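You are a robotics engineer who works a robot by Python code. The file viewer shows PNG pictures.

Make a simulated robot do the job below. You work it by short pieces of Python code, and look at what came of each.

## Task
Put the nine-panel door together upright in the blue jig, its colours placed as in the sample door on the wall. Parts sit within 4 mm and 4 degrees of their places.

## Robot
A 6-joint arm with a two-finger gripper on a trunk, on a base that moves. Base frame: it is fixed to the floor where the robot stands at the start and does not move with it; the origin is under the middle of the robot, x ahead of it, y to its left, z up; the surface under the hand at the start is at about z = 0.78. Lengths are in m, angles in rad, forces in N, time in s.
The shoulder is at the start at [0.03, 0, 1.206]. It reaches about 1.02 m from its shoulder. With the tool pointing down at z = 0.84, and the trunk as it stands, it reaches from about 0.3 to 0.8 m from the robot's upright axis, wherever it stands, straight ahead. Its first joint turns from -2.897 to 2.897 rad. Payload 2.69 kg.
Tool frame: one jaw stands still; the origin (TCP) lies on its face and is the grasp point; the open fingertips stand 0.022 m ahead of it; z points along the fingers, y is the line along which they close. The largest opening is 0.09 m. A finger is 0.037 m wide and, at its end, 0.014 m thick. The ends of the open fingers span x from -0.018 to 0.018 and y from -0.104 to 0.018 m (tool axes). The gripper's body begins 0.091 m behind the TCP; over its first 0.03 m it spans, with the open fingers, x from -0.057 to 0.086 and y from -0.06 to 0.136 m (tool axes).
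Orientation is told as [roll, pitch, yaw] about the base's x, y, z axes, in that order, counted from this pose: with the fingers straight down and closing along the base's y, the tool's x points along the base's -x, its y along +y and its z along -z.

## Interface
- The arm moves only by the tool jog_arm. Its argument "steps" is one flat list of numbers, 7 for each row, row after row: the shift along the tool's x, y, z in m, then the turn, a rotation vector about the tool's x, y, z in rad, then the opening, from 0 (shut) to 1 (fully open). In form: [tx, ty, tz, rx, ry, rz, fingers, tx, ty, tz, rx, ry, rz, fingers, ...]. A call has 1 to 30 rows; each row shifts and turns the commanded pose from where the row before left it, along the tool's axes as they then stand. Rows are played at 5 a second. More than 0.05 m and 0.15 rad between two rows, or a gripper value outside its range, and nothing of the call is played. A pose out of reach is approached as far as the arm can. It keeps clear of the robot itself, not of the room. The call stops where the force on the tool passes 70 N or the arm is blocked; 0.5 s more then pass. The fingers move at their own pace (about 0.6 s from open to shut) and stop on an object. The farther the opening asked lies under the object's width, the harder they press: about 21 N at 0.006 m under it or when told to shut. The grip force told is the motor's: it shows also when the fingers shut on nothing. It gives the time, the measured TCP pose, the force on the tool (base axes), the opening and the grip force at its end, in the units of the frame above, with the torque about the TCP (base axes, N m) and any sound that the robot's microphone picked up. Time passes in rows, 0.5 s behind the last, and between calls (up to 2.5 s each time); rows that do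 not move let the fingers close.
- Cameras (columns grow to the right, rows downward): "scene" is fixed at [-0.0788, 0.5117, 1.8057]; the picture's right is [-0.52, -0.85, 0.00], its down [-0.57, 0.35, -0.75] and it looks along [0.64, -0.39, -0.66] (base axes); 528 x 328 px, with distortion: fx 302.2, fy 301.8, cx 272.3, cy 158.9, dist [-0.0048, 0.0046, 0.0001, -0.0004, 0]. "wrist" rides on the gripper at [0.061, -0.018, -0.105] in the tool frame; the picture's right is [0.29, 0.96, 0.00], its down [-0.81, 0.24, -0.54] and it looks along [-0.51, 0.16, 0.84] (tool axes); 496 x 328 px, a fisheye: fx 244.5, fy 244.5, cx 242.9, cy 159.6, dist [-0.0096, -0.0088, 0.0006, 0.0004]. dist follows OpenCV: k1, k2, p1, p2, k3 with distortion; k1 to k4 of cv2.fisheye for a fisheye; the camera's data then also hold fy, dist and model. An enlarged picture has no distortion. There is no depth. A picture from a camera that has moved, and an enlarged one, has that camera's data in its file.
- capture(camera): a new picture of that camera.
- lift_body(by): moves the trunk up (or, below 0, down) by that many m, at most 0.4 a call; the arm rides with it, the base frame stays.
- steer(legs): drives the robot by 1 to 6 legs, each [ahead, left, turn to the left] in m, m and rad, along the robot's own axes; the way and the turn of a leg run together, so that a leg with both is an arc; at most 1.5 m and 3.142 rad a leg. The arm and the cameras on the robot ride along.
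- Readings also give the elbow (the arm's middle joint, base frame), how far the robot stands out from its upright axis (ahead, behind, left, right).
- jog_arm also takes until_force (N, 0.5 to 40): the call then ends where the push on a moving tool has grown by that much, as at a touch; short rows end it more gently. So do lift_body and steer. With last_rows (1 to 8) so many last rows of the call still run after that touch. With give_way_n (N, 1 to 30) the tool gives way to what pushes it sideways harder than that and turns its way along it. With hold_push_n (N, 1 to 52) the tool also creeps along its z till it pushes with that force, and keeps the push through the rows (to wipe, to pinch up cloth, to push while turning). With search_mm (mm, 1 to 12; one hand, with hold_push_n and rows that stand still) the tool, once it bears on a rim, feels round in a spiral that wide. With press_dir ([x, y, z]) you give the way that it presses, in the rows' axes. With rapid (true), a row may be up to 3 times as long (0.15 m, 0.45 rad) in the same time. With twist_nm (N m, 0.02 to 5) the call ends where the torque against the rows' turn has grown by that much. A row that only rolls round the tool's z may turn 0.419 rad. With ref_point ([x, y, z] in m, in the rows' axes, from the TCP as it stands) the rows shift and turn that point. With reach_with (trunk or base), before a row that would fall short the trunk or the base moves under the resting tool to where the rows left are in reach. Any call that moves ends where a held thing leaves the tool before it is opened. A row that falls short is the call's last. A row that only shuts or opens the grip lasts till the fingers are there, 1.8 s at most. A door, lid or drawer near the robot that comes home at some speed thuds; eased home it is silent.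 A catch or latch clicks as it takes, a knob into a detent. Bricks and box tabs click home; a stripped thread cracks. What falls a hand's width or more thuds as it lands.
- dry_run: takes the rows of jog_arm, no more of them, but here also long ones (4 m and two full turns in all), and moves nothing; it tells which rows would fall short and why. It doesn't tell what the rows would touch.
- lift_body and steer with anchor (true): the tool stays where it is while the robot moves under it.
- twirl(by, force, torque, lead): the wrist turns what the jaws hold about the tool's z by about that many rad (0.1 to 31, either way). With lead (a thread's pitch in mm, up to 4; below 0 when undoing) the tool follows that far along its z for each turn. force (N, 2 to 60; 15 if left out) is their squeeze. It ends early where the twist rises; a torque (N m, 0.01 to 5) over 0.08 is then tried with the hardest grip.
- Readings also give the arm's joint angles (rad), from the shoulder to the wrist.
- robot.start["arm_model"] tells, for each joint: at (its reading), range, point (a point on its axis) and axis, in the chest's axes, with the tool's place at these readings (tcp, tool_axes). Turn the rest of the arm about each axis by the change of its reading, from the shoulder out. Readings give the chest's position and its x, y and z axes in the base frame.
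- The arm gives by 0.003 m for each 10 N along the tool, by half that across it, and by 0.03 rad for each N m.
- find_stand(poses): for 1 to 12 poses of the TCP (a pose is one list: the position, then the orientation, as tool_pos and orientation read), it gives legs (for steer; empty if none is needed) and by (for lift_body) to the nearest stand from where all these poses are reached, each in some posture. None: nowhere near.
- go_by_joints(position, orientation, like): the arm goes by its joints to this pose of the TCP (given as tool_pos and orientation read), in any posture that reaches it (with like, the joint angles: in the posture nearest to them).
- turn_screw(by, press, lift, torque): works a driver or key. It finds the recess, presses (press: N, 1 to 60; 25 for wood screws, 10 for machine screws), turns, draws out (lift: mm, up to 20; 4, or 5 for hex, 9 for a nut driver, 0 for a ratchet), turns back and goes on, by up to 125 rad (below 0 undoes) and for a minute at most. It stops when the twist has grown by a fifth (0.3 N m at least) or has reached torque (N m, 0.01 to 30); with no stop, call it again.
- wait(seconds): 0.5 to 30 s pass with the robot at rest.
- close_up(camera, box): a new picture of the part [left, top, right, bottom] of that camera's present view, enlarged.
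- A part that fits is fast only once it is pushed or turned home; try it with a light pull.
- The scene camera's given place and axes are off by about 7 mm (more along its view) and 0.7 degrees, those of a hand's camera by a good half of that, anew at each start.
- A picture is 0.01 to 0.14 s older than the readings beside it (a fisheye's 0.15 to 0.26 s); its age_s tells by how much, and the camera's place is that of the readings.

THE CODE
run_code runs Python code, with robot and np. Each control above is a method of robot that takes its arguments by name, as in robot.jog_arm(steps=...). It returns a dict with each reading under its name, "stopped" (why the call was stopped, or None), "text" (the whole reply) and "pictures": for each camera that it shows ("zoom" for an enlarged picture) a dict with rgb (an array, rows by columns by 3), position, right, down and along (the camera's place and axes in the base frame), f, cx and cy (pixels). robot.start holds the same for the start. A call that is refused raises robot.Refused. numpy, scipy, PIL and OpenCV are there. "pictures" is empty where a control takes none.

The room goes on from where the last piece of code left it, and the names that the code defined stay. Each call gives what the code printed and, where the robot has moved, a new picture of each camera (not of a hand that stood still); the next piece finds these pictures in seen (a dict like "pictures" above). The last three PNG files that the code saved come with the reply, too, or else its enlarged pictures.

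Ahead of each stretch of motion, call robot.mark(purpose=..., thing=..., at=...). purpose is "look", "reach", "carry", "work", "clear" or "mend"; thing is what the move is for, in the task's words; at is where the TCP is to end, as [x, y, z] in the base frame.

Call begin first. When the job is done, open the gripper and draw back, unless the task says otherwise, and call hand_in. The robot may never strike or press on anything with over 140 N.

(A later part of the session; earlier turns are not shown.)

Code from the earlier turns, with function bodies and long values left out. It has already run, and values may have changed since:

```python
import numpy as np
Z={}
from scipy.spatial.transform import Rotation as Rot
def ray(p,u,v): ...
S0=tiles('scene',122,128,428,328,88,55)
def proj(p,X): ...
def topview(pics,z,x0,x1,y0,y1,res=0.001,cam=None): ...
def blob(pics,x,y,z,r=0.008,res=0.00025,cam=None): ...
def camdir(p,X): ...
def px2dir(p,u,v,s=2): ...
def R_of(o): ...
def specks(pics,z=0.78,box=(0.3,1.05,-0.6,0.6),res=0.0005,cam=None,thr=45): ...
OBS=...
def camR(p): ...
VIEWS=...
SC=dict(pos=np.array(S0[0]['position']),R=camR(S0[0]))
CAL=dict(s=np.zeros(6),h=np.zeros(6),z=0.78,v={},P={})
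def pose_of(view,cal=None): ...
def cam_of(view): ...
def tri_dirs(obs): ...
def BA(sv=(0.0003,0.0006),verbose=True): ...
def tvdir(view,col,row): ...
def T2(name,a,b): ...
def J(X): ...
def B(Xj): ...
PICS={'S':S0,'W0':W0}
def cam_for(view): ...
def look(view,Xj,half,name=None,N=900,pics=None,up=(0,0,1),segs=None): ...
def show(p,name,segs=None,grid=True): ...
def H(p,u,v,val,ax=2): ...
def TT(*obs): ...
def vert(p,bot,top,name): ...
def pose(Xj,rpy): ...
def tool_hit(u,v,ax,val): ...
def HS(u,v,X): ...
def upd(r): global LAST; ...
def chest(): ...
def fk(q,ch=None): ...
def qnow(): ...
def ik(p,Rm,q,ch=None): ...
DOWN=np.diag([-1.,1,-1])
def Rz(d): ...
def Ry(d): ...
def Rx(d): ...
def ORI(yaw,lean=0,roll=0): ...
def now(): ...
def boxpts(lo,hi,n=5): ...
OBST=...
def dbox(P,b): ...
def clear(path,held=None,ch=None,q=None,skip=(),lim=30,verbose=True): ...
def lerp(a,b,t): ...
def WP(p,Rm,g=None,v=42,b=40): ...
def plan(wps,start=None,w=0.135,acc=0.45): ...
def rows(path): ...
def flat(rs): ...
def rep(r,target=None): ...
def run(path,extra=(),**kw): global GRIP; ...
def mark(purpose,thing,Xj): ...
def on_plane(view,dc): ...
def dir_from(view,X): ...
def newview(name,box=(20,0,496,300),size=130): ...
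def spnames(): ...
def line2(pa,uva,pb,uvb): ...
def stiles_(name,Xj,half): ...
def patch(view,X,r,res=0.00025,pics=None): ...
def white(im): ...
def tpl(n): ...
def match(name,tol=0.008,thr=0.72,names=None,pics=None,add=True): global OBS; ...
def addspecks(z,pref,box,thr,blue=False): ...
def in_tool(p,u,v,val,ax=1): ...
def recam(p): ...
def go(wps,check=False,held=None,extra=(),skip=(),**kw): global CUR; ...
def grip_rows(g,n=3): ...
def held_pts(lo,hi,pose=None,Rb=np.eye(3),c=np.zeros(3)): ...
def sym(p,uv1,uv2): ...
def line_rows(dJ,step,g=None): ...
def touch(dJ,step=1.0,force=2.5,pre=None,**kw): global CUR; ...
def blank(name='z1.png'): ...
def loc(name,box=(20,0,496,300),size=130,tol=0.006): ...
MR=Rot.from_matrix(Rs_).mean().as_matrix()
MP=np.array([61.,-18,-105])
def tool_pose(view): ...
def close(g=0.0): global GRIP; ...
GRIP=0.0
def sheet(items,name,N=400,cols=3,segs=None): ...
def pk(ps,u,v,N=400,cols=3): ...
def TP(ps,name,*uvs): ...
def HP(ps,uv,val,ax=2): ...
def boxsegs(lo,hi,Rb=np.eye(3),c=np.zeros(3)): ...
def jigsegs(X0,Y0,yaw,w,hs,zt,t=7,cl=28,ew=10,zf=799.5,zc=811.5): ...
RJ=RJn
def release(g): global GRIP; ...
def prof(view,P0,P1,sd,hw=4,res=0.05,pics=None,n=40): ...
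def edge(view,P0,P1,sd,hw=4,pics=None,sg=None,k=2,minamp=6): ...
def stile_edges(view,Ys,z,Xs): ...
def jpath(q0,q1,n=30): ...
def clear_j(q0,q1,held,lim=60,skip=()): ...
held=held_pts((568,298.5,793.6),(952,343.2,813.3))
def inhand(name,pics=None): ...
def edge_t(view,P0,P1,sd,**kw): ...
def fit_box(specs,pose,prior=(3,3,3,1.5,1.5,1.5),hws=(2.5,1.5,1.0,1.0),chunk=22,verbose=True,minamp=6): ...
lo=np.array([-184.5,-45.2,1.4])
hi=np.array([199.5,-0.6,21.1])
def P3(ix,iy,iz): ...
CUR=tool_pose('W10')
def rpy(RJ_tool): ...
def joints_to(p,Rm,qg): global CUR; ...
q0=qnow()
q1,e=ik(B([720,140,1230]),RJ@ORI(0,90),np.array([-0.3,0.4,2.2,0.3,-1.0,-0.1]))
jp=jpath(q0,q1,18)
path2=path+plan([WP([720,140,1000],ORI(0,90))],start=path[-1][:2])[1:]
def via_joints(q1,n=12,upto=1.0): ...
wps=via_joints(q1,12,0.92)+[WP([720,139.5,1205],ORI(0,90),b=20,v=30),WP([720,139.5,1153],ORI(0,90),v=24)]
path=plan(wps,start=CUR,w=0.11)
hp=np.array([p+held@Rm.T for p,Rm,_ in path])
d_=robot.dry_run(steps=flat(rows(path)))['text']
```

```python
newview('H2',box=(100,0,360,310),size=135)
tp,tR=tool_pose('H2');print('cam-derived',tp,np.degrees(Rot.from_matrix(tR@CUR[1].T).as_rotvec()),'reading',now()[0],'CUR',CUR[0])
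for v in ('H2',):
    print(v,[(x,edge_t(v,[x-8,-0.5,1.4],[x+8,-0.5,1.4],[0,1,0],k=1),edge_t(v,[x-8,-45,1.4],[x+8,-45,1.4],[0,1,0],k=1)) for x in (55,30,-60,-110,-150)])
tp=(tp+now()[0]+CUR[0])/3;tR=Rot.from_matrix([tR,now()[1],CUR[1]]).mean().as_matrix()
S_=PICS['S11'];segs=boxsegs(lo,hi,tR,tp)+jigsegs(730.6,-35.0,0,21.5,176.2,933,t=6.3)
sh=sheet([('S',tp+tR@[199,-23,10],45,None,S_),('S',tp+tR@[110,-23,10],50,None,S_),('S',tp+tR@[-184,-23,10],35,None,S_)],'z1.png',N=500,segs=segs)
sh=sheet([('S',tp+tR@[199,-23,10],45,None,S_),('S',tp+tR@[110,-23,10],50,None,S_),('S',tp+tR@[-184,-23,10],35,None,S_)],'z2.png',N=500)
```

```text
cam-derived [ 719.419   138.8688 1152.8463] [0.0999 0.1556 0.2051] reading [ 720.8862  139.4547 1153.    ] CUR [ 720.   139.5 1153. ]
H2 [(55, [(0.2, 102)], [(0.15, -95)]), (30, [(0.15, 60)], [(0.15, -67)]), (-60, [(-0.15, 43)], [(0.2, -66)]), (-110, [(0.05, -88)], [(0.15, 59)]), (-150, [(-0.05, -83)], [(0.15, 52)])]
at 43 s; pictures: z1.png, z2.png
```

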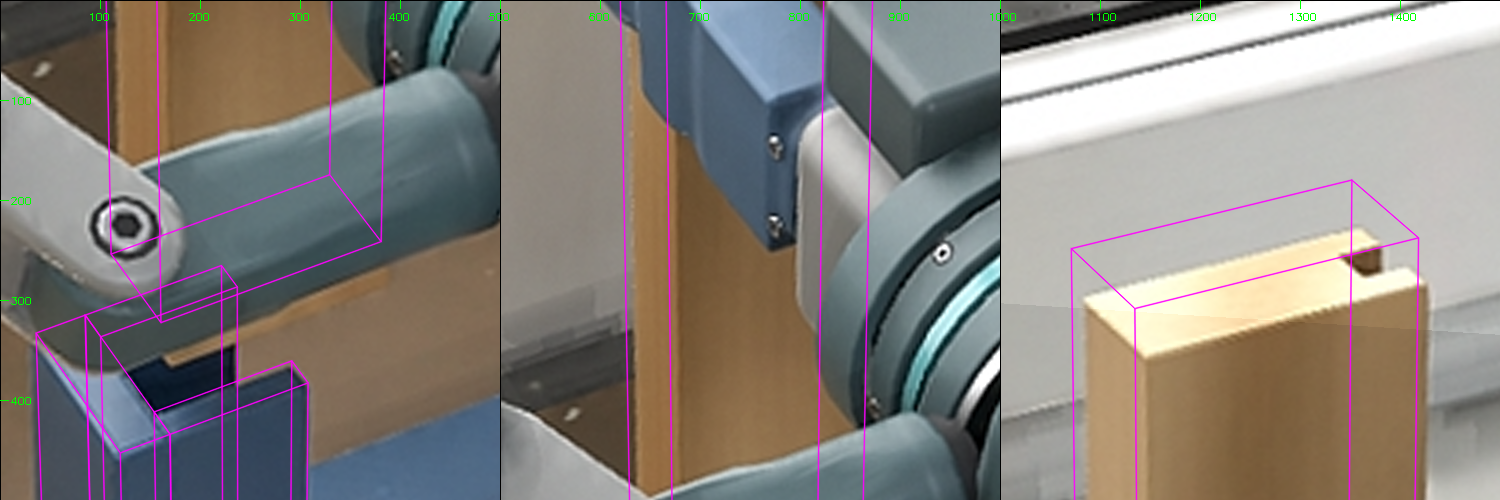

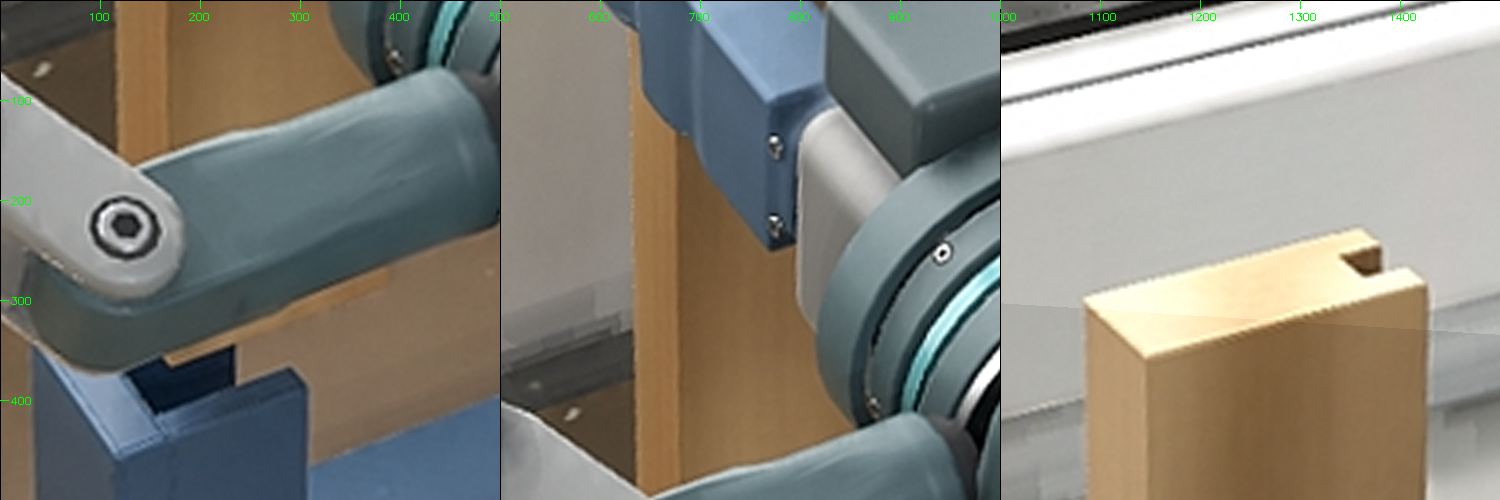

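```python
t2,R2=tool_pose('H2')
print('top end H2',edge_t('H2',[-178,-8,1.4],[-178,-38,1.4],[1,0,0],hw=14,k=3,sg=0.4))
t9,R9=tool_pose('W9');t10,R10=tool_pose('W10')
sh=sheet([('H2',t2+R2@[-180,-23,1],45,R2@[0,0,-1]),('W9',t9+R9@[-180,-23,1],45,R9@[0,0,-1]),('W10',t10+R10@[-180,-23,1],45,R10@[0,0,-1])],'z1.png',N=500)
fs=boxsegs((-18,0,-42),(18,14,25),tR,tp)
a=look('S',tp,70,pics=S_);show(a,'z2.png',segs=fs+boxsegs(lo,hi,tR,tp))
a=look('S',t10,70,pics=PICS['S10']);show(a,'z3.png',segs=boxsegs((-18,0,-42),(18,14,25),R10,t10))
```

```text
top end H2 [(-6.7, 22), (-4.7, 10), (-3.25, -84)]
at 43 s; pictures: z1.png, z2.png, z3.png
```

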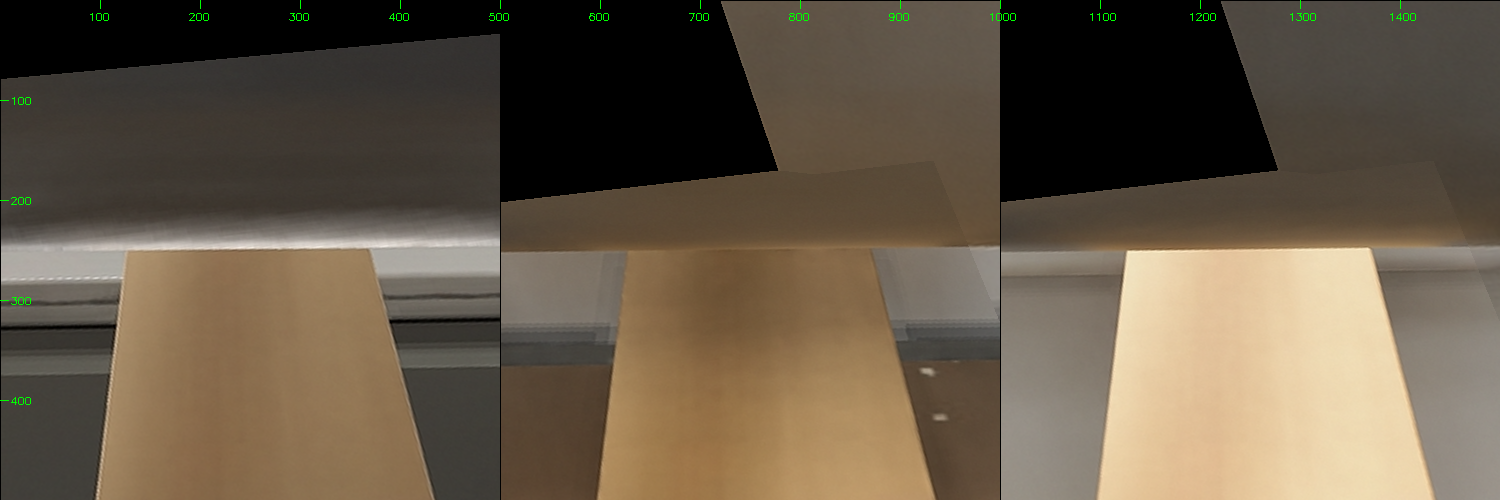

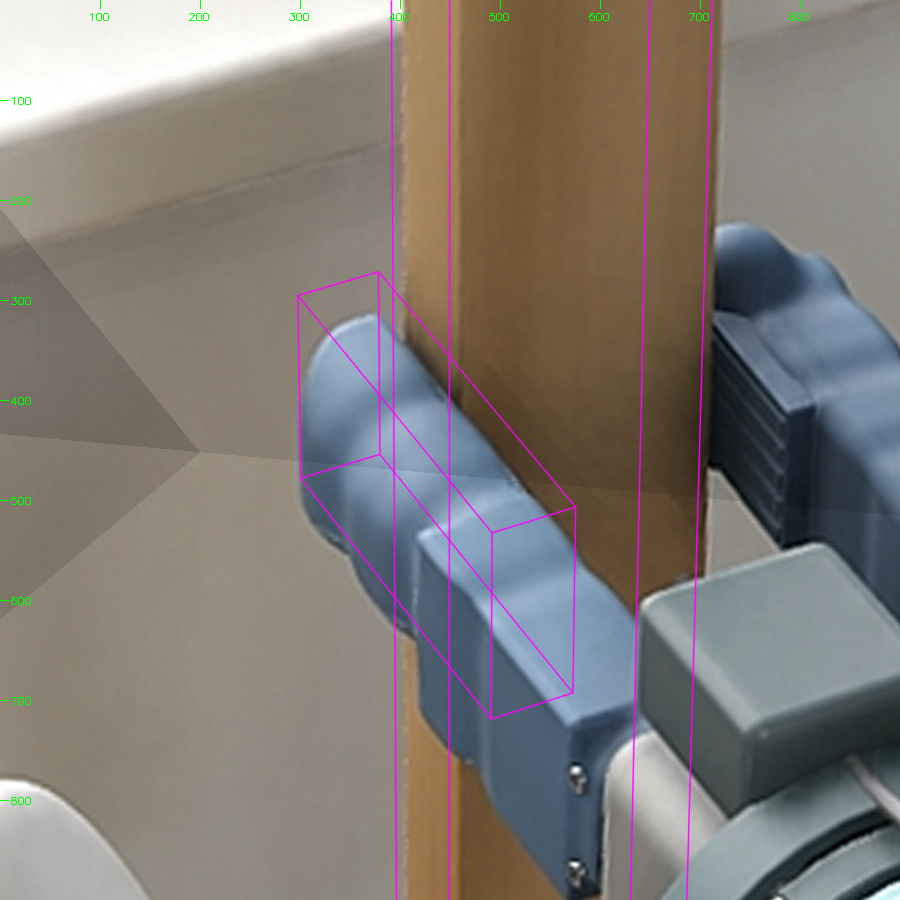

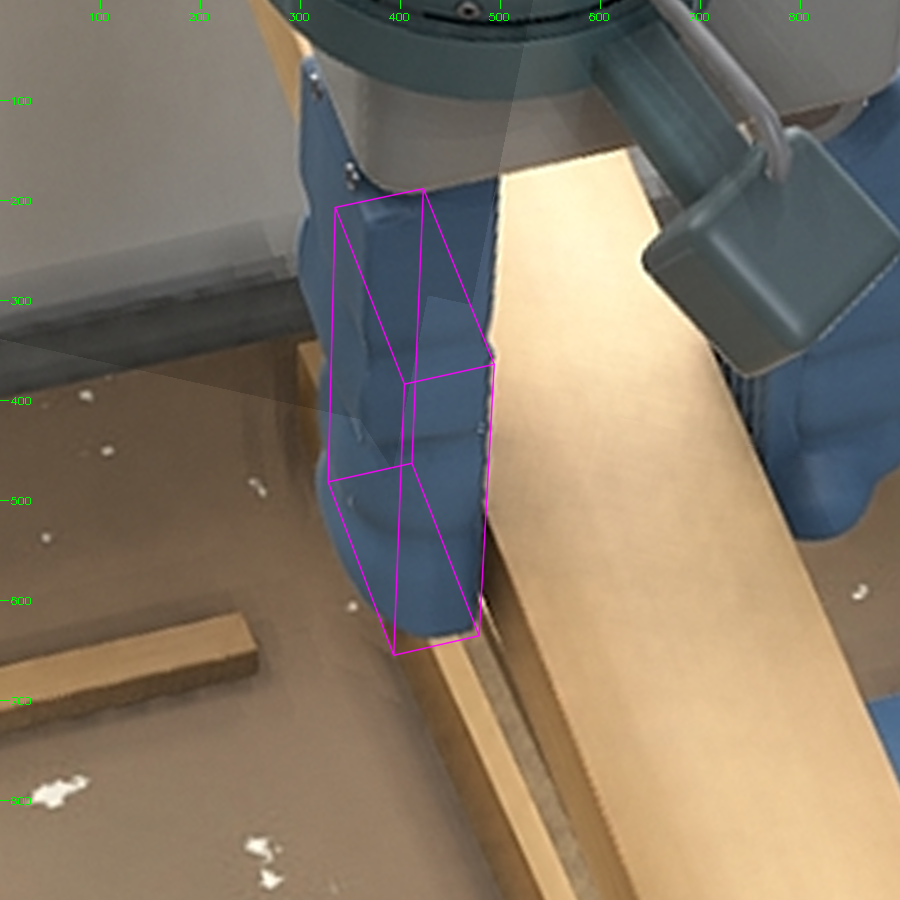

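```python
t0_,R0t=tool_pose('W0');t2_,R2t=tool_pose('W2')
sc=np.array([0,27,-78.])
sh=sheet([('S',t0_+R0t@sc,25,None,S0+[Z['grip']]),('S',t2_+R2t@sc,25,None,PICS['S2']),('S',t10+R10@sc,25,None,PICS['S10']),('S',tp+tR@sc,25,None,S_),('S',tp+tR@[-177,-23,10],30,None,S_),('S',tp+tR@[207,-23,1],30,None,S_)],'z1.png')
```

```text
at 43 s; pictures: z1.png
```

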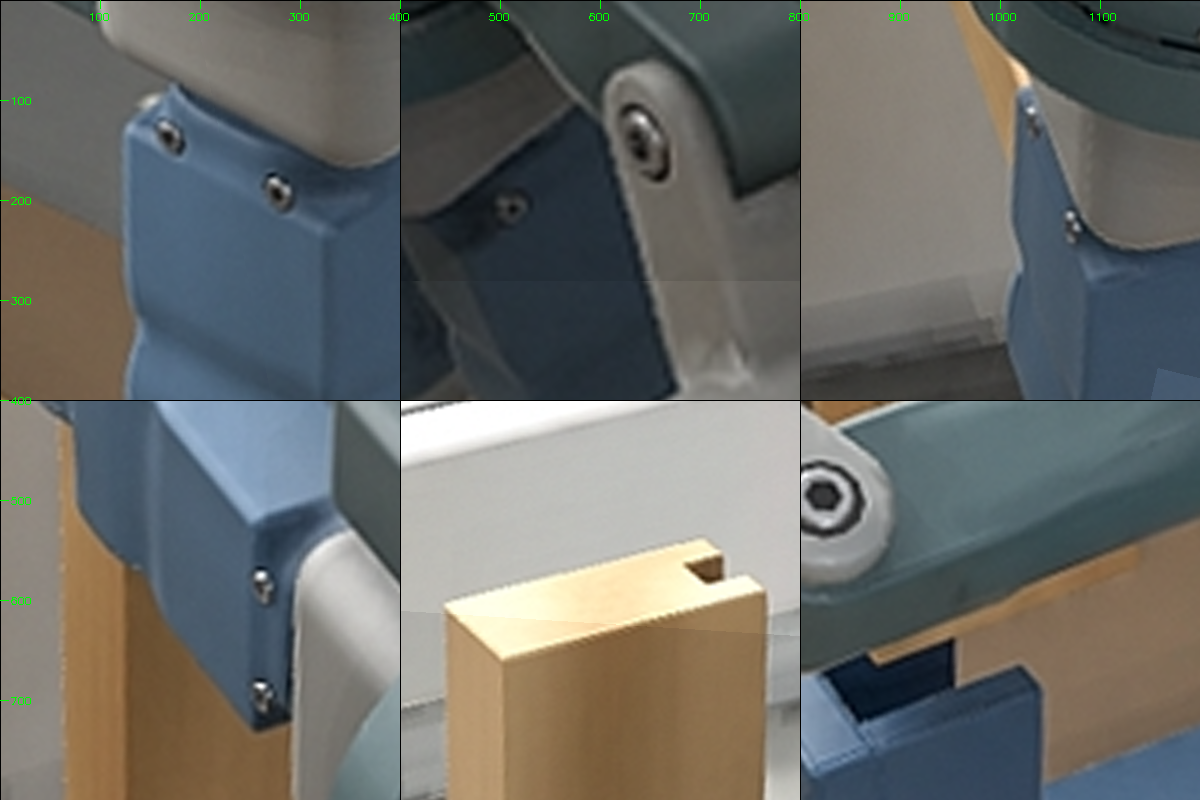

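```python
def sdir(ps,u,v,**kw):
    p,u,v=pk(ps,u,v,**kw);o,d=ray(p,u,v);return p['Rc'].T@d
HOBS=[('W0','m',sdir(sh,168,134)),('W0','p',sdir(sh,277,191)),('W2','m',sdir(sh,510,207)),('W2','h',sdir(sh,644,143)),('W10','m',sdir(sh,1032,120)),('W10','p',sdir(sh,1074,227)),('H2','m',sdir(sh,263,584)),('H2','p',sdir(sh,263,696)),('H2','h',sdir(sh,823,497))]
CAL['hp']={'m':np.array([-8,27,-78.]),'p':np.array([8,27,-78.]),'h':np.array([-15,85,-170.])}
def tool2cam(P):
    return (MR@Rot.from_rotvec(CAL['h'][3:]).as_matrix()).T@(np.array(P)-(MP+MR@CAL['h'][:3]*1000))
STO=[('H2',tool2cam(P),sdir(sh,*uv),np.array(P)) for P,uv in [([-184.5,-0.6,1.4],(501,660)),([-184.5,-0.6,21.1],(444,605)),([-184.5,-45.2,1.4],(767,591)),([199.5,-0.6,1.4],(878,664)),([199.5,-45.2,1.4],(1137,565))]]
CAL['st']=np.zeros(6)
from scipy.sparse import lil_matrix
def BA(sv=(0.0008,0.0013),verbose=True,hp=(.003,.003,.008)):
    names=sorted({o[1] for o in OBS});vs=sorted({o[0] for o in OBS if o[0][0]!='S'}|{o[0] for o in HOBS})
    vi={v:i+1 for i,v in enumerate(vs)};ni={n:i for i,n in enumerate(names)}
    oi=np.array([0 if o[0][0]=='S' else vi[o[0]] for o in OBS]);pi=np.array([ni[o[1]] for o in OBS]);D=np.array([o[2] for o in OBS])
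    sig=np.array([o[3] if len(o)>3 else (0.00012 if o[0][0]=='S' else 0.0004) for o in OBS])
    E1=np.cross(D,[0,1,0]);E1/=np.linalg.norm(E1,axis=1)[:,None];E2=np.cross(D,E1)
    onpl=np.array([n.startswith('sp') for n in names])
    P0=[CAL['P'][n] if n in CAL['P'] else tri_dirs([(o[0],o[2]) for o in OBS if o[1]==n])[0] for n in names]
    hn=sorted(CAL['hp']);nv=len(vs);k1=13+6*nv;k2=k1+3*len(hn);k3=k2+6
    x0=np.concatenate([CAL['s'],CAL['h'],[CAL['z']]]+[CAL['v'].get(v,np.zeros(6)) for v in vs]+[CAL['hp'][n]/1000 for n in hn]+[CAL['st']]+P0)
    Mm=np.mean([R_of(V['ori']).T@(V['pos']-V['tcp']) for V in VIEWS.values()],0)
    e0=np.array([np.r_[VIEWS[v]['tcp']+R_of(VIEWS[v]['ori'])@Mm-VIEWS[v]['pos'],Rot.from_matrix(R_of(VIEWS[v]['ori'])@MR@VIEWS[v]['R'].T).as_rotvec()]*0.5 for v in vs])
    VP=np.array([VIEWS[v]['pos'] for v in vs]);VR=np.array([VIEWS[v]['R'] for v in vs])
    def f(x):
        e=x[13:k1].reshape(-1,6);P=x[k3:].reshape(-1,3);Re=Rot.from_rotvec(e[:,3:]).as_matrix()@VR
        so,sR=SC['pos']+SC['R']@x[:3],SC['R']@Rot.from_rotvec(x[3:6]).as_matrix()
        O=np.r_[[so],VP+VR@x[6:9]+e[:,:3]];Rm=np.r_[[sR],Re@Rot.from_rotvec(x[9:12]).as_matrix()]
        Q=np.einsum('nij,ni->nj',Rm[oi],P[pi]-O[oi]);Q/=np.linalg.norm(Q,axis=1)[:,None]
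        r=np.stack([(Q*E1).sum(1),(Q*E2).sum(1)],1)/sig[:,None];r=r/(1+(r**2).sum(1,keepdims=True)/9)**0.25
        ex=[]
        for v,n,d in HOBS:
            i=vi[v]-1;X=VP[i]+e[i,:3]+Re[i]@MR.T@(x[k1+3*hn.index(n):k1+3*hn.index(n)+3]-MP/1000);q=sR.T@(X-so);ex.append((q[:2]/q[2]-d[:2]/d[2])/0.00025)
        for v,Pc,d,Pt in STO:
            i=vi[v];dP=MR.T@(x[k2:k2+3]+np.cross(x[k2+3:k3],Pt/1000));q=sR.T@(O[i]+Rm[i]@(Pc/1000+dP)-so);ex.append((q[:2]/q[2]-d[:2]/d[2])/0.0003)
        pr=[x[:3]/[.004,.004,.009],x[3:6]/0.008,x[6:9]/hp,x[9:12]/0.005,[(x[12]-0.783)/0.008],(P[onpl,2]-x[12])/0.00005,((e-e0)/np.repeat(sv,3)).ravel(),x[k2:k3]/[.001,.0002,.0007,.008,.005,.0015],(x[k1:k2]-x0[k1:k2])/0.05]
        return np.concatenate([r.ravel()]+ex+pr)
    x=x0.copy()
    for it in range(6):
        r0=f(x);Jm=np.empty((len(r0),len(x)))
        for k in range(k3):
            y=x.copy();y[k]+=1e-6;Jm[:,k]=(f(y)-r0)/1e-6
        # the points do not interact, so all are varied at once
        Jm[:,k3:]=0;npl=np.where(onpl)[0];o0=2*len(OBS)+2*len(HOBS)+2*len(STO)+13
        for a_ in range(3):
            y=x.copy();y[k3+a_::3]+=1e-6;d=(f(y)-r0)/1e-6
            Jm[np.arange(2*len(OBS)),k3+3*np.repeat(pi,2)+a_]=d[:2*len(OBS)];Jm[o0+np.arange(len(npl)),k3+3*npl+a_]=d[o0:o0+len(npl)]
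        Hh=Jm.T@Jm+np.eye(len(x))*1.0;dx=-np.linalg.solve(Hh,Jm.T@r0);x+=dx
        if np.abs(dx).max()<2e-5: break
    CAL.update(s=x[:6],h=x[6:12],z=x[12],st=x[k2:k3]);CAL['v'].update({v:x[13+6*i:19+6*i] for i,v in enumerate(vs)});CAL['hp']={n:x[k1+3*i:k1+3*i+3]*1000 for i,n in enumerate(hn)}
    CAL['P'].update({n:x[k3+3*i:k3+3*i+3] for n,i in ni.items()})
    r0=f(x);sd=np.sqrt(np.diag(np.linalg.inv(Hh)));r=r0[:2*len(OBS)].reshape(-1,2)
    if verbose:
        print('rms',np.sqrt((r**2).mean()),'n',len(OBS),'cost',(r0**2).sum());print('scene',x[:6]*1000,'+-',sd[:6]*1000);print('hand',x[6:12]*1000,'+-',sd[6:12]*1000);print('z',x[12],sd[12])
        for i,v in enumerate(vs): print(v,((CAL['v'][v]-e0[i])*1000).round(1),(oi==vi[v]).sum())
        print(CAL['hp'],'stile',CAL['st']*1000);print(r0[2*len(OBS):2*len(OBS)+2*len(HOBS)+2*len(STO)].round(1))
    return r
import copy;CALold=copy.deepcopy(CAL)
shJ=sheet([('S',[731,133,930],26),('W0',[731,133,930],26),('W5',[731,133,922],26),('S',[731,-206,930],26),('W2',[731,-206,930],26)],'z2.png')
JC={'L':B([730.6,141.2,933]),'R':B([730.6,-211.2,933])};JD={k:[(v,dir_from(v,X)) for v in (('S','W0','W5') if k=='L' else ('S','W0','W2'))] for k,X in JC.items()}
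r=BA()
for k in JD: X,e=tri_dirs(JD[k]);print(k,J(X),e)
print('camera in tool',MP+MR@CAL['h'][:3]*1000)
```

```text
rms 0.3726425716764727 n 185 cost 110.11467196152294
scene [-5.5668 -4.7171 -0.5515 12.3602 -4.6289 -1.0257] +- [0.9479 0.6039 1.1774 0.3393 0.6854 0.58  ]
hand [ 3.8972 -0.3076 -7.4369 -5.8794  0.832   5.2388] +- [0.4404 0.4889 0.5541 0.5777 0.6607 0.8254]
z 0.7890430569199581 0.0006819968818787361
H2 [-0.3  0.5 -0.5  0.2  0.5  0.1] 0
W0 [ 1.1  0.3  0.  -0.5  0.5 -0.1] 37
W1 [-1.4  0.7  1.6 -0.6 -2.4 -0.5] 42
W10 [ 0.7  0.   0.3  2.3 -2.2  0.1] 6
W2 [ 0.4  0.2 -0.8 -1.2 -0.6 -1.6] 10
W3 [-0.2 -0.2 -0.2 -0.5  0.1  0.6] 4
W4 [-0.3 -0.7 -0.1 -0.8 -1.1 -0.4] 9
W5 [ 0.2  0.7 -0.  -0.1  0.4  0.9] 6
W8 [-0.4 -0.6 -0.4 -0.8  0.4  0.6] 8
W9 [ 0.  -0.9 -0.   0.   0.3  1.1] 5
{'h': array([ -12.5204,   88.9731, -166.1096]), 'm': array([ -9.0104,  21.6519, -84.1139]), 'p': array([  9.2056,  21.4834, -84.0224])} stile [ 0.9449  0.0372 -0.2688 -2.7062  3.9537  0.4363]
[ 0.9 -0.3  1.3 -0.2 -0.7  1.3  0.1  0.2 -0.1  0.3 -1.   0.2 -0.   0.5 -0.1 -0.5  0.2  0.   0.8 -0.2 -0.9 -0.6  0.   0.9 -0.6 -0.2  0.8 -0.4]
L [730.1222 141.2367 936.5732] [0.0156 0.0162 0.0183]
R [ 729.772 -211.516  936.595] [0.0278 0.08   0.0909]
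camera in tool [  66.1975  -15.4936 -111.107 ]
at 43 s; pictures: z2.png
```

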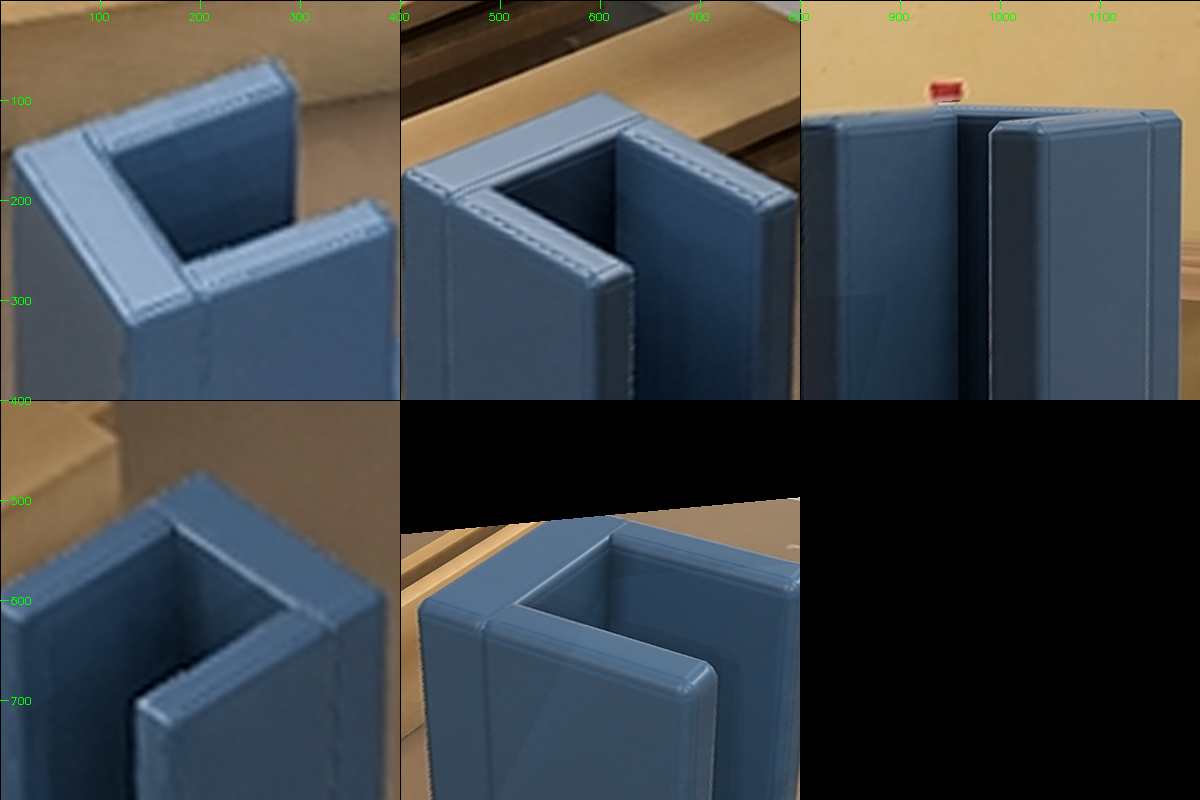

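```python
zb=CAL['z']*1000
for k,b_ in list(OBST.items()):
    if k not in('wall','sill','sample'): OBST[k]=(b_[0],(b_[1][0],b_[1][1],b_[1][2]+3.5))
o,Rm=pose_of('H2')
def stile_pt(Pc,Pt): return J(o+Rm@(Pc/1000+MR.T@(CAL['st'][:3]+np.cross(CAL['st'][3:],Pt/1000))))
Cs=np.array([stile_pt(Pc,Pt) for v,Pc,d,Pt in STO]);print(Cs.round(2))
tp,tR=tool_pose('H2');print(tp,np.degrees(Rot.from_matrix(tR@ORI(0,90).T).as_rotvec()))
# stile frame: origin at the foot's centre, axes as J
ez=Cs[0]-Cs[3];ez/=np.linalg.norm(ez);ex=Cs[1]-Cs[0];ex/=np.linalg.norm(ex);Rst=np.c_[ex,np.cross(ez,ex),ez];cst=(Cs[3]+Cs[4])/2+ex*9.85
print('foot',cst,np.degrees(Rot.from_matrix(Rst).as_rotvec()))
JIG=dict(X0=729.95,Y0=-35.15,yaw=-0.05,w=21.5,hs=176.35,zt=936.6,t=6.3,zf=803,zc=818)
segs=jigsegs(**JIG)+boxsegs((-9.85,-22.3,0),(9.85,22.3,384),Rst,cst)
sh=sheet([('S',cst,35,None,S_),('S',cst+[0,0,384],35,None,S_),('S',[730,133,930],26),('W5',[730,133,922],26),('W0',[730,133,930],26),('W5',[730,123,815],30)],'z1.png',N=500,segs=segs)
```

```text
[[ 717.96  138.37 1335.14]
 [ 737.66  138.52 1335.01]
 [ 718.28   93.78 1334.98]
 [ 715.6   139.71  951.14]
 [ 715.92   95.11  950.98]]
[ 719.3796  139.2699 1152.493 ] [0.1087 0.1291 0.2303]
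foot [725.6096 117.4784 950.9969] [0.2001 0.351  0.4171]
at 43 s; pictures: z1.png
```

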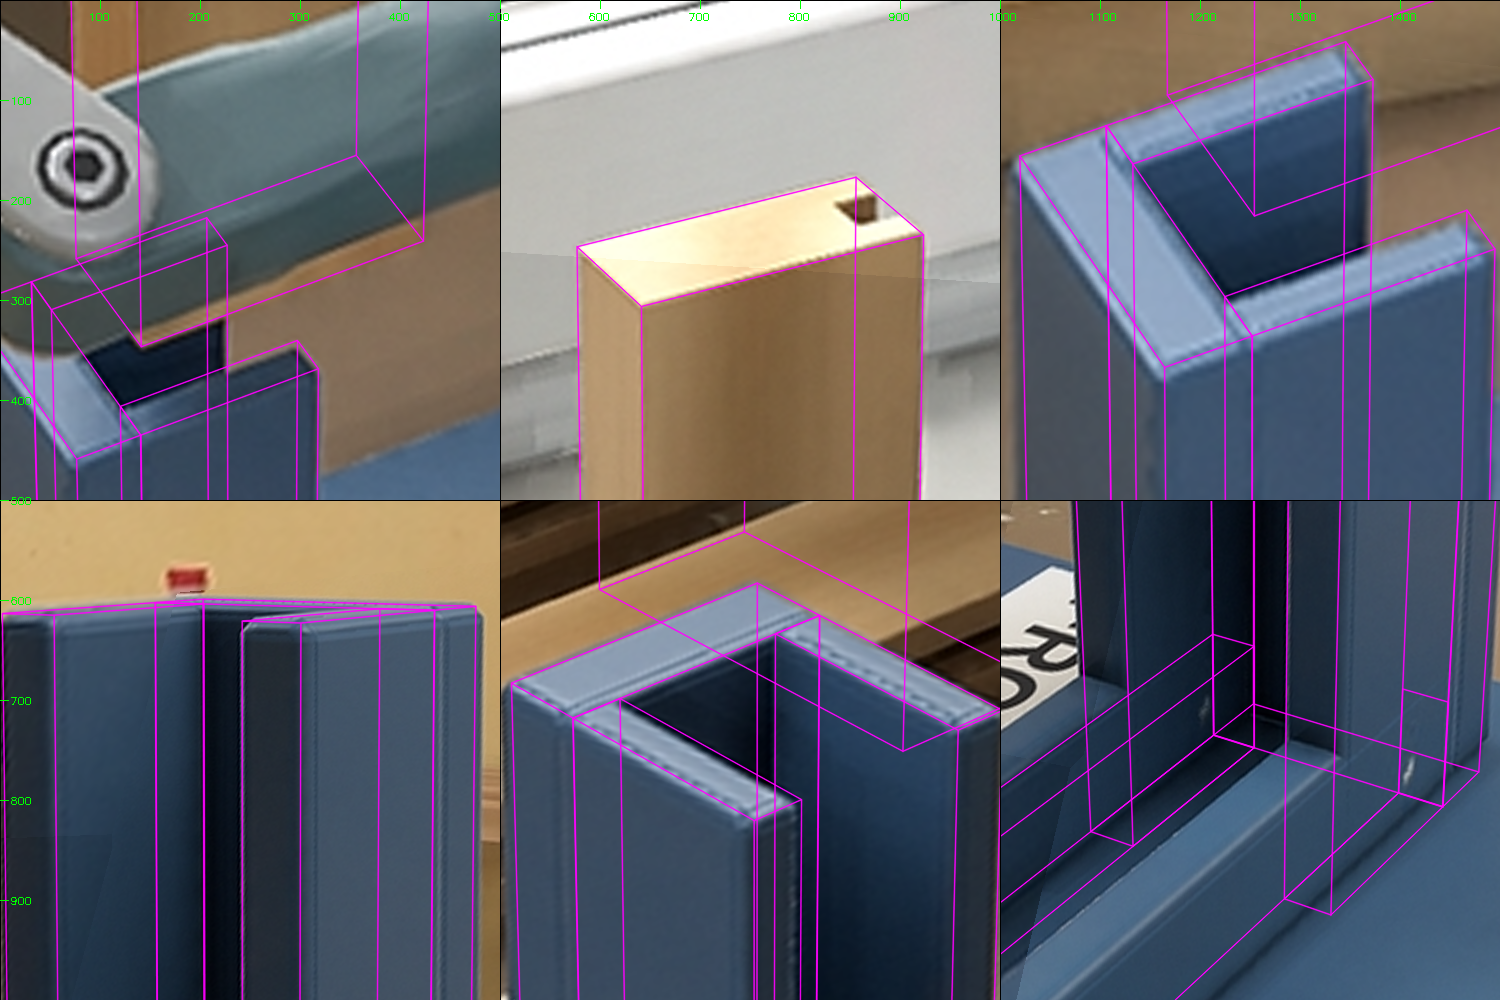

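```python
CUR=(tp,tR)
def place_pose(obj,tgt):
    """tool pose that takes the held object from pose obj to pose tgt"""
    dR=tgt[1]@obj[1].T;return tgt[0]+dR@(CUR[0]-obj[0]),dR@CUR[1]
def guarded(poses_steps,force=3.0,**kw):
    """poses_steps: [(p,R,step_mm)]; straight legs, stops on force; CUR follows"""
    global CUR
    path=[(CUR[0],CUR[1],GRIP)]
    for p,Rm,stp in poses_steps:
        a=path[-1];b=(np.array(p,float),Rm,GRIP);n=max(1,int(np.ceil(max(np.linalg.norm(b[0]-a[0])/stp,Rot.from_matrix(a[1].T@Rm).magnitude()/0.1)-1e-6)))
        path+=[lerp(a,b,(k+1)/n) for k in range(n)]
    assert len(path)<=31,len(path)
    p0=now()[0];r=upd(robot.jog_arm(steps=flat(rows(path)),until_force=force,**kw))
    if r.get('stopped'):
        X=CUR[0]+now()[0]-p0;best=None
        for a,b in zip(path,path[1:]):
            d=b[0]-a[0];t=np.clip((X-a[0])@d/max(d@d,1e-9),0,1);q=lerp(a,b,t);e=np.linalg.norm(q[0]-X)
            if best is None or e<best[0]: best=(e,q)
        CUR=best[1][:2]
    else: CUR=path[-1][:2]
    rep(r,CUR);return r
obj=(cst,Rst);I3=np.eye(3)
def ft(z,X=730.0,Y=117.3): return place_pose(obj,(np.array([X,Y,z]),I3))
PA,PB,PC,PD=ft(941),ft(931),ft(812),ft(800)
mark('carry','left stile',ft(805)[0])
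r=guarded([(*PA,6),(*PB,1.7),(*PC,15),(*PD,1.5)],force=3.0)
print('foot z',800+CUR[0][2]-PD[0][2])
```

```text
t=50.5 p=[ 723.6  139.9 1020.1] F=[-1.7  1.1 -1.8] T=[ 0.05  0.11 -0.01] open=44.2 grip=20.8 q=[-0.41  0.99  2.17  0.35 -1.59  0.  ] err=[0.9 0.  0.5] rot=[-0.01  0.1  -0.09]
  STOPPED: stopped in row 17: the force on the tool changed by as much as was asked; the commanded pose now lies on the row's line, as far along as the tool got
  > joints allow a turn about the tool's z of: [2.967, -2.967]
  > stopped in row 17: the force on the tool changed by as much as was asked; the commanded pose now lies on the row's line, as far along as the tool got
foot z 818.21579214431
at 51 s; pictures: scene, wrist
```

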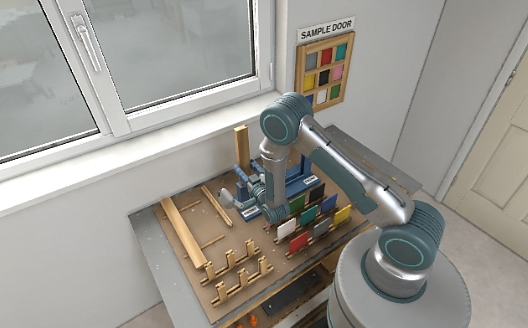

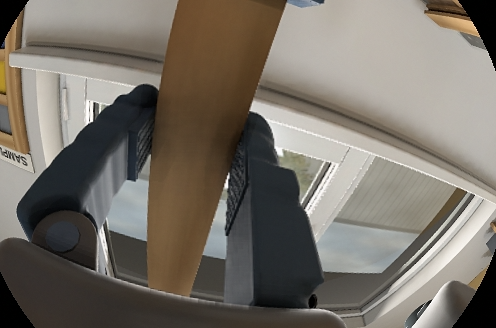

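```python
stiles_('S12',[730,120,990],260);S_=PICS['S12']
newview('H3',box=(150,0,400,120),size=120)
st_=(np.array([730,117.3,818.2]),I3)
segs=jigsegs(**JIG)+boxsegs((-9.85,-22.3,0),(9.85,22.3,384),I3,st_[0])
sh=sheet([('S',[730,120,1200],35,None,S_),('S',[730,120,936],45,None,S_),('S',[730,110,825],45,None,S_),('H3',[720,120,936],35),('W5',[730,123,815],30),('W2',[730,-192,815],30)],'z1.png',N=500,segs=segs)
sh=sheet([('S',[730,120,1200],35,None,S_),('S',[730,120,936],45,None,S_),('S',[730,110,825],45,None,S_),('H3',[720,120,936],35),('W5',[730,123,815],30),('W2',[730,-192,815],30)],'z2.png',N=500)
```

```text
at 51 s; pictures: z1.png, z2.png
```

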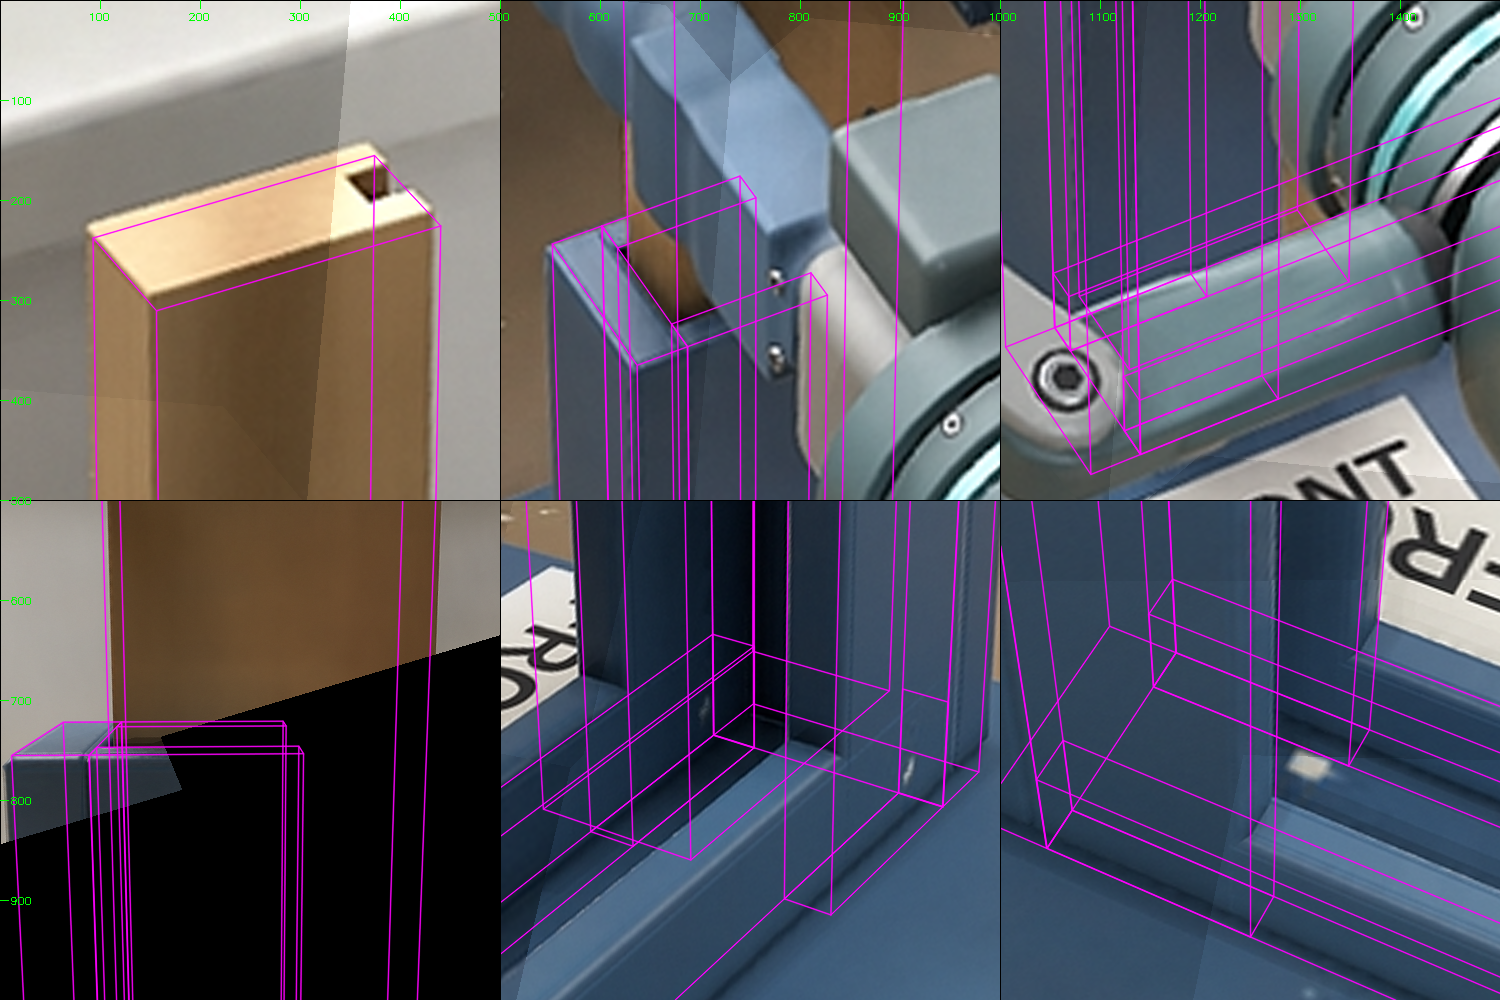

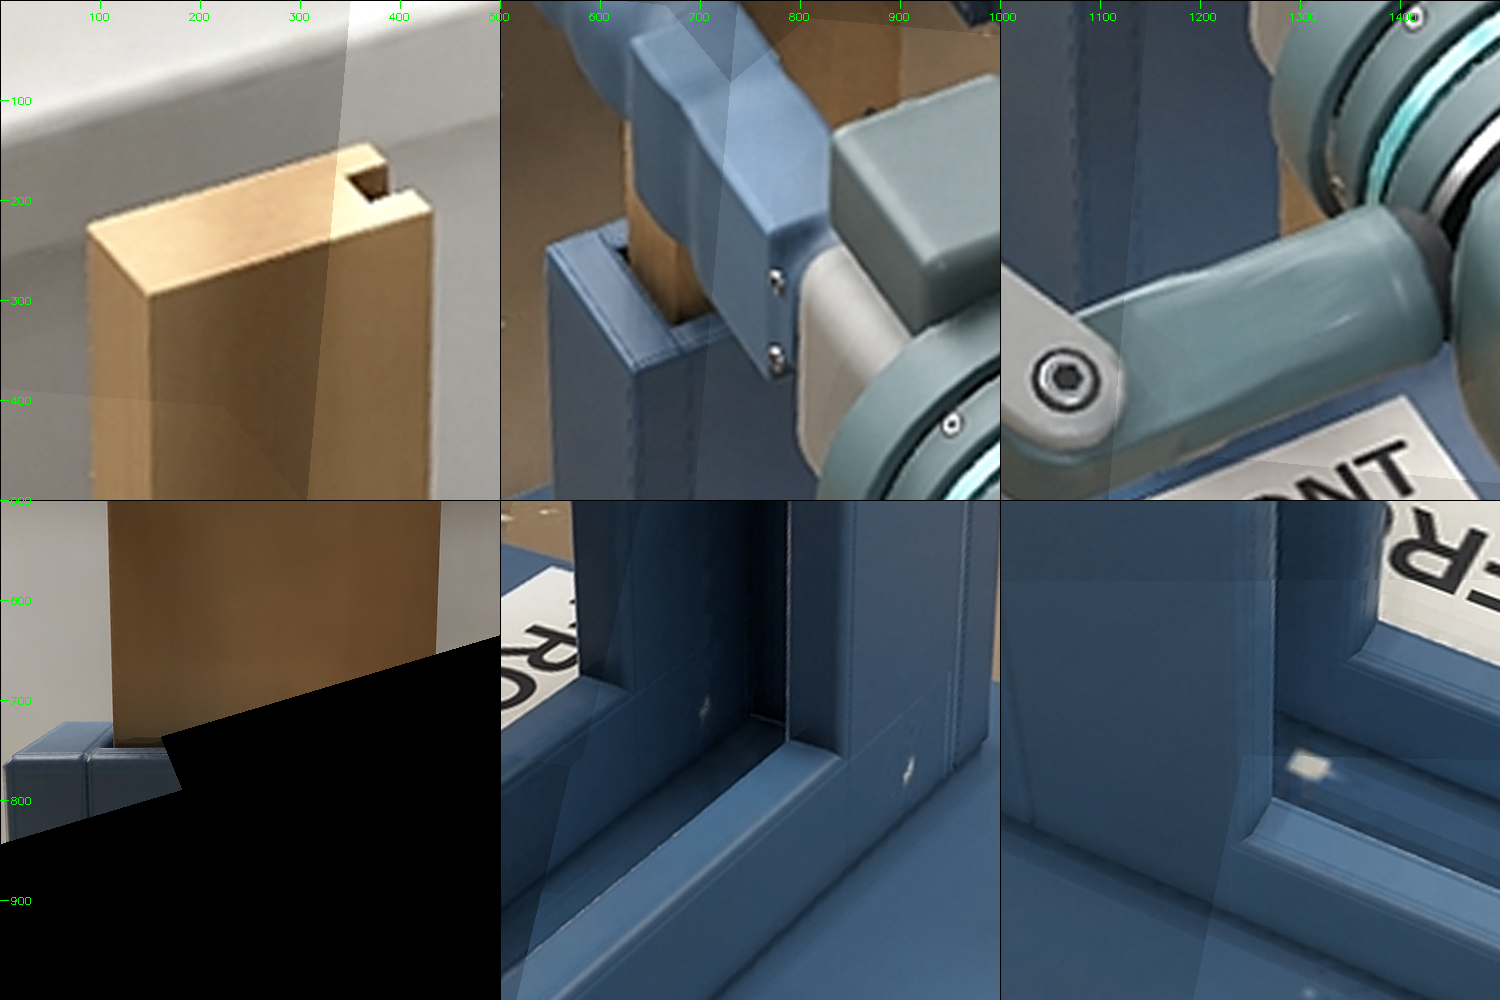

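```python
obj=(np.array([730,117.3,818.2]),I3)
def ft(z,X=729.4,Y=117.3): return place_pose(obj,(np.array([X,Y,z]),Ry(-0.1)))
PA,PB,PC,PD=ft(819.0),ft(814),ft(807),ft(797)
r=guarded([(*PA,2),(*PB,1.7),(*PC,3.5),(*PD,1.3)],force=3.0)
print('foot z',797+CUR[0][2]-PD[0][2])
```

```text
t=52.7 p=[ 723.4  139.  1010.6] F=[-0.5  0.2 -1.2] T=[0.06 0.03 0.  ] open=44.2 grip=21.1 q=[-0.41  1.02  2.16  0.35 -1.61  0.01] err=[ 1.6 -0.8  0.5] rot=[-0.06  0.09 -0.09]
  STOPPED: stopped in row 8: the force on the tool changed by as much as was asked; the commanded pose now lies on the row's line, as far along as the tool got
  > joints allow a turn about the tool's z of: [2.967, -2.967]
  > stopped in row 8: the force on the tool changed by as much as was asked; the commanded pose now lies on the row's line, as far along as the tool got
foot z 808.7130509966014
at 53 s; pictures: scene, wrist
```

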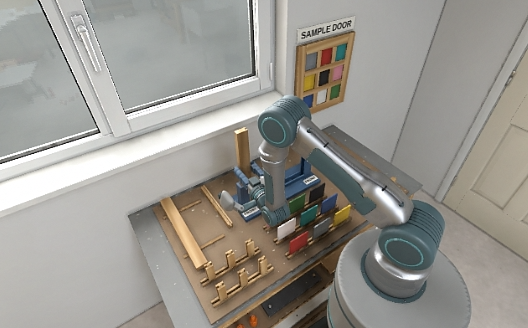

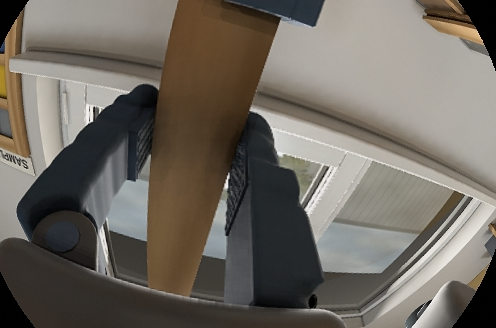

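```python
stiles_('S13',[730,120,990],260);S_=PICS['S13']
newview('H4',box=(150,0,400,120),size=120)
def stile_specs(pics,s=1,z0=200):
    # seen from the scene camera: front face, +Y face, top
    w,t,L=22.3,9.85,384
    return [('S',pics,(-t,w,L-3),(-t,w,z0)),('S',pics,(t,w,L-3),(t,w,z0)),('S',pics,(-t,-w,L-3),(-t,-w,z0)),('S',pics,(t,w-2,L),(t,-w+2,L)),('S',pics,(-t,w-2,L),(-t,-w+2,L))]
c_,R_=fit_box(stile_specs(S_,z0=240),(np.array([730,117.8,809.5]),I3),prior=(0.5,1,6,0.3,0.3,0.5),hws=(5,2.5,1,1));print(c_)
sh=sheet([('S',[730,120,1192],35,None,S_),('H4',[720,120,936],35),('W2',[730,-185,803],14),('W3',[730,-185,803],14),('S',[730,-100,803],40),('W2',[730,-80,803],40)],'z1.png',N=400,segs=boxsegs((-9.85,-22.3,0),(9.85,22.3,384),R_,c_))
```

```text
shift [-0.02 -0.72 -1.38] +- [0.48 0.44 1.07] rot [ 0.    0.28 -0.27] +- [0.12 0.2  0.26]
 res {0: (6, -0.04), 1: (6, 0.08), 2: (6, -0.05), 3: (2, -0.13), 4: (2, 0.15)}
[729.9829 117.0791 808.1169]
at 53 s; pictures: z1.png
```

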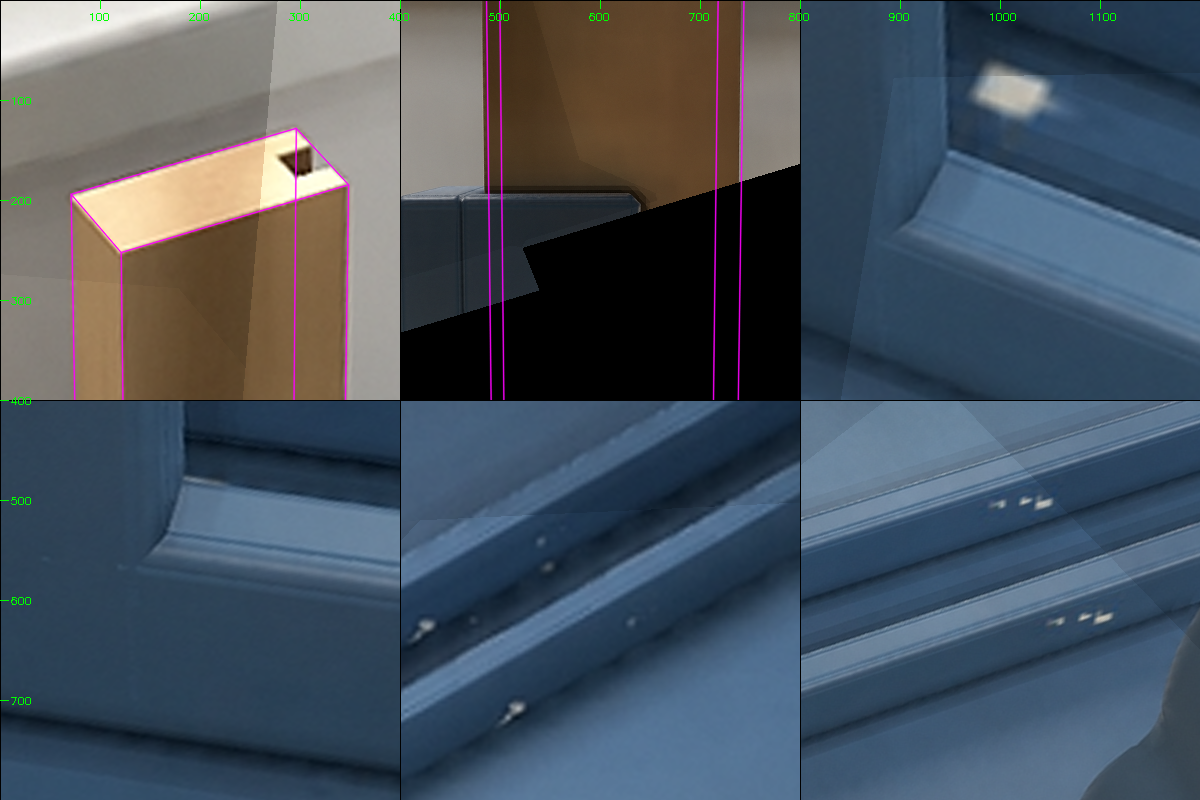

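```python
for v in ('W2','W3'):
    print(v,'inner crease',edge(v,[719.2,-110,803],[719.2,-160,803],[0,0,1],hw=8,k=3,sg=0.3,minamp=2),'outer crease',edge(v,[747,-110,803],[747,-160,803],[0,0,1],hw=8,k=3,sg=0.3,minamp=2),'wall top',edge(v,[740.7,-110,820],[740.7,-160,820],[0,0,1],hw=5,k=3,minamp=2))
print('W5',edge('W5',[719.2,60,803],[719.2,100,803],[0,0,1],hw=8,k=3,sg=0.3,minamp=2),edge('W5',[747,60,803],[747,100,803],[0,0,1],hw=8,k=3,sg=0.3,minamp=2))
print('S',edge('S',[740.7,-40,803],[740.7,60,803],[0,0,1],hw=8,k=3,sg=0.4,minamp=2,pics=S0),edge('S',[712.9,-40,803],[712.9,60,803],[0,0,1],hw=8,k=3,sg=0.4,minamp=2,pics=S0))
sh=sheet([('W5',[730,123,808],18),('W0',[730,110,808],25),('W1',[730,-180,808],25,(1,0,0))],'z1.png',N=500)
```

```text
W2 inner crease [(3.1, -10), (4.45, -8), (5.95, 15)] outer crease [(-4.05, -6), (0.6, -9), (4.1, 9)] wall top [(3.0, -16), (3.8, 14), (4.7, -40)]
W3 inner crease [(-4.7, -38), (-3.95, 44), (0.95, -71)] outer crease [(2.6, -12), (3.4, -13), (4.75, 18)] wall top [(-0.65, -42), (-0.1, 34), (4.2, -48)]
W5 [(-3.25, -39), (5.0, -8), (5.95, 9)] [(-0.9, -4), (3.05, -15), (4.45, 14)]
S [(-7.1, -38), (-2.5, -4), (5.3, 7)] [(-6.7, -5), (-3.3, -4), (4.05, 6)]
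at 53 s; pictures: z1.png
```

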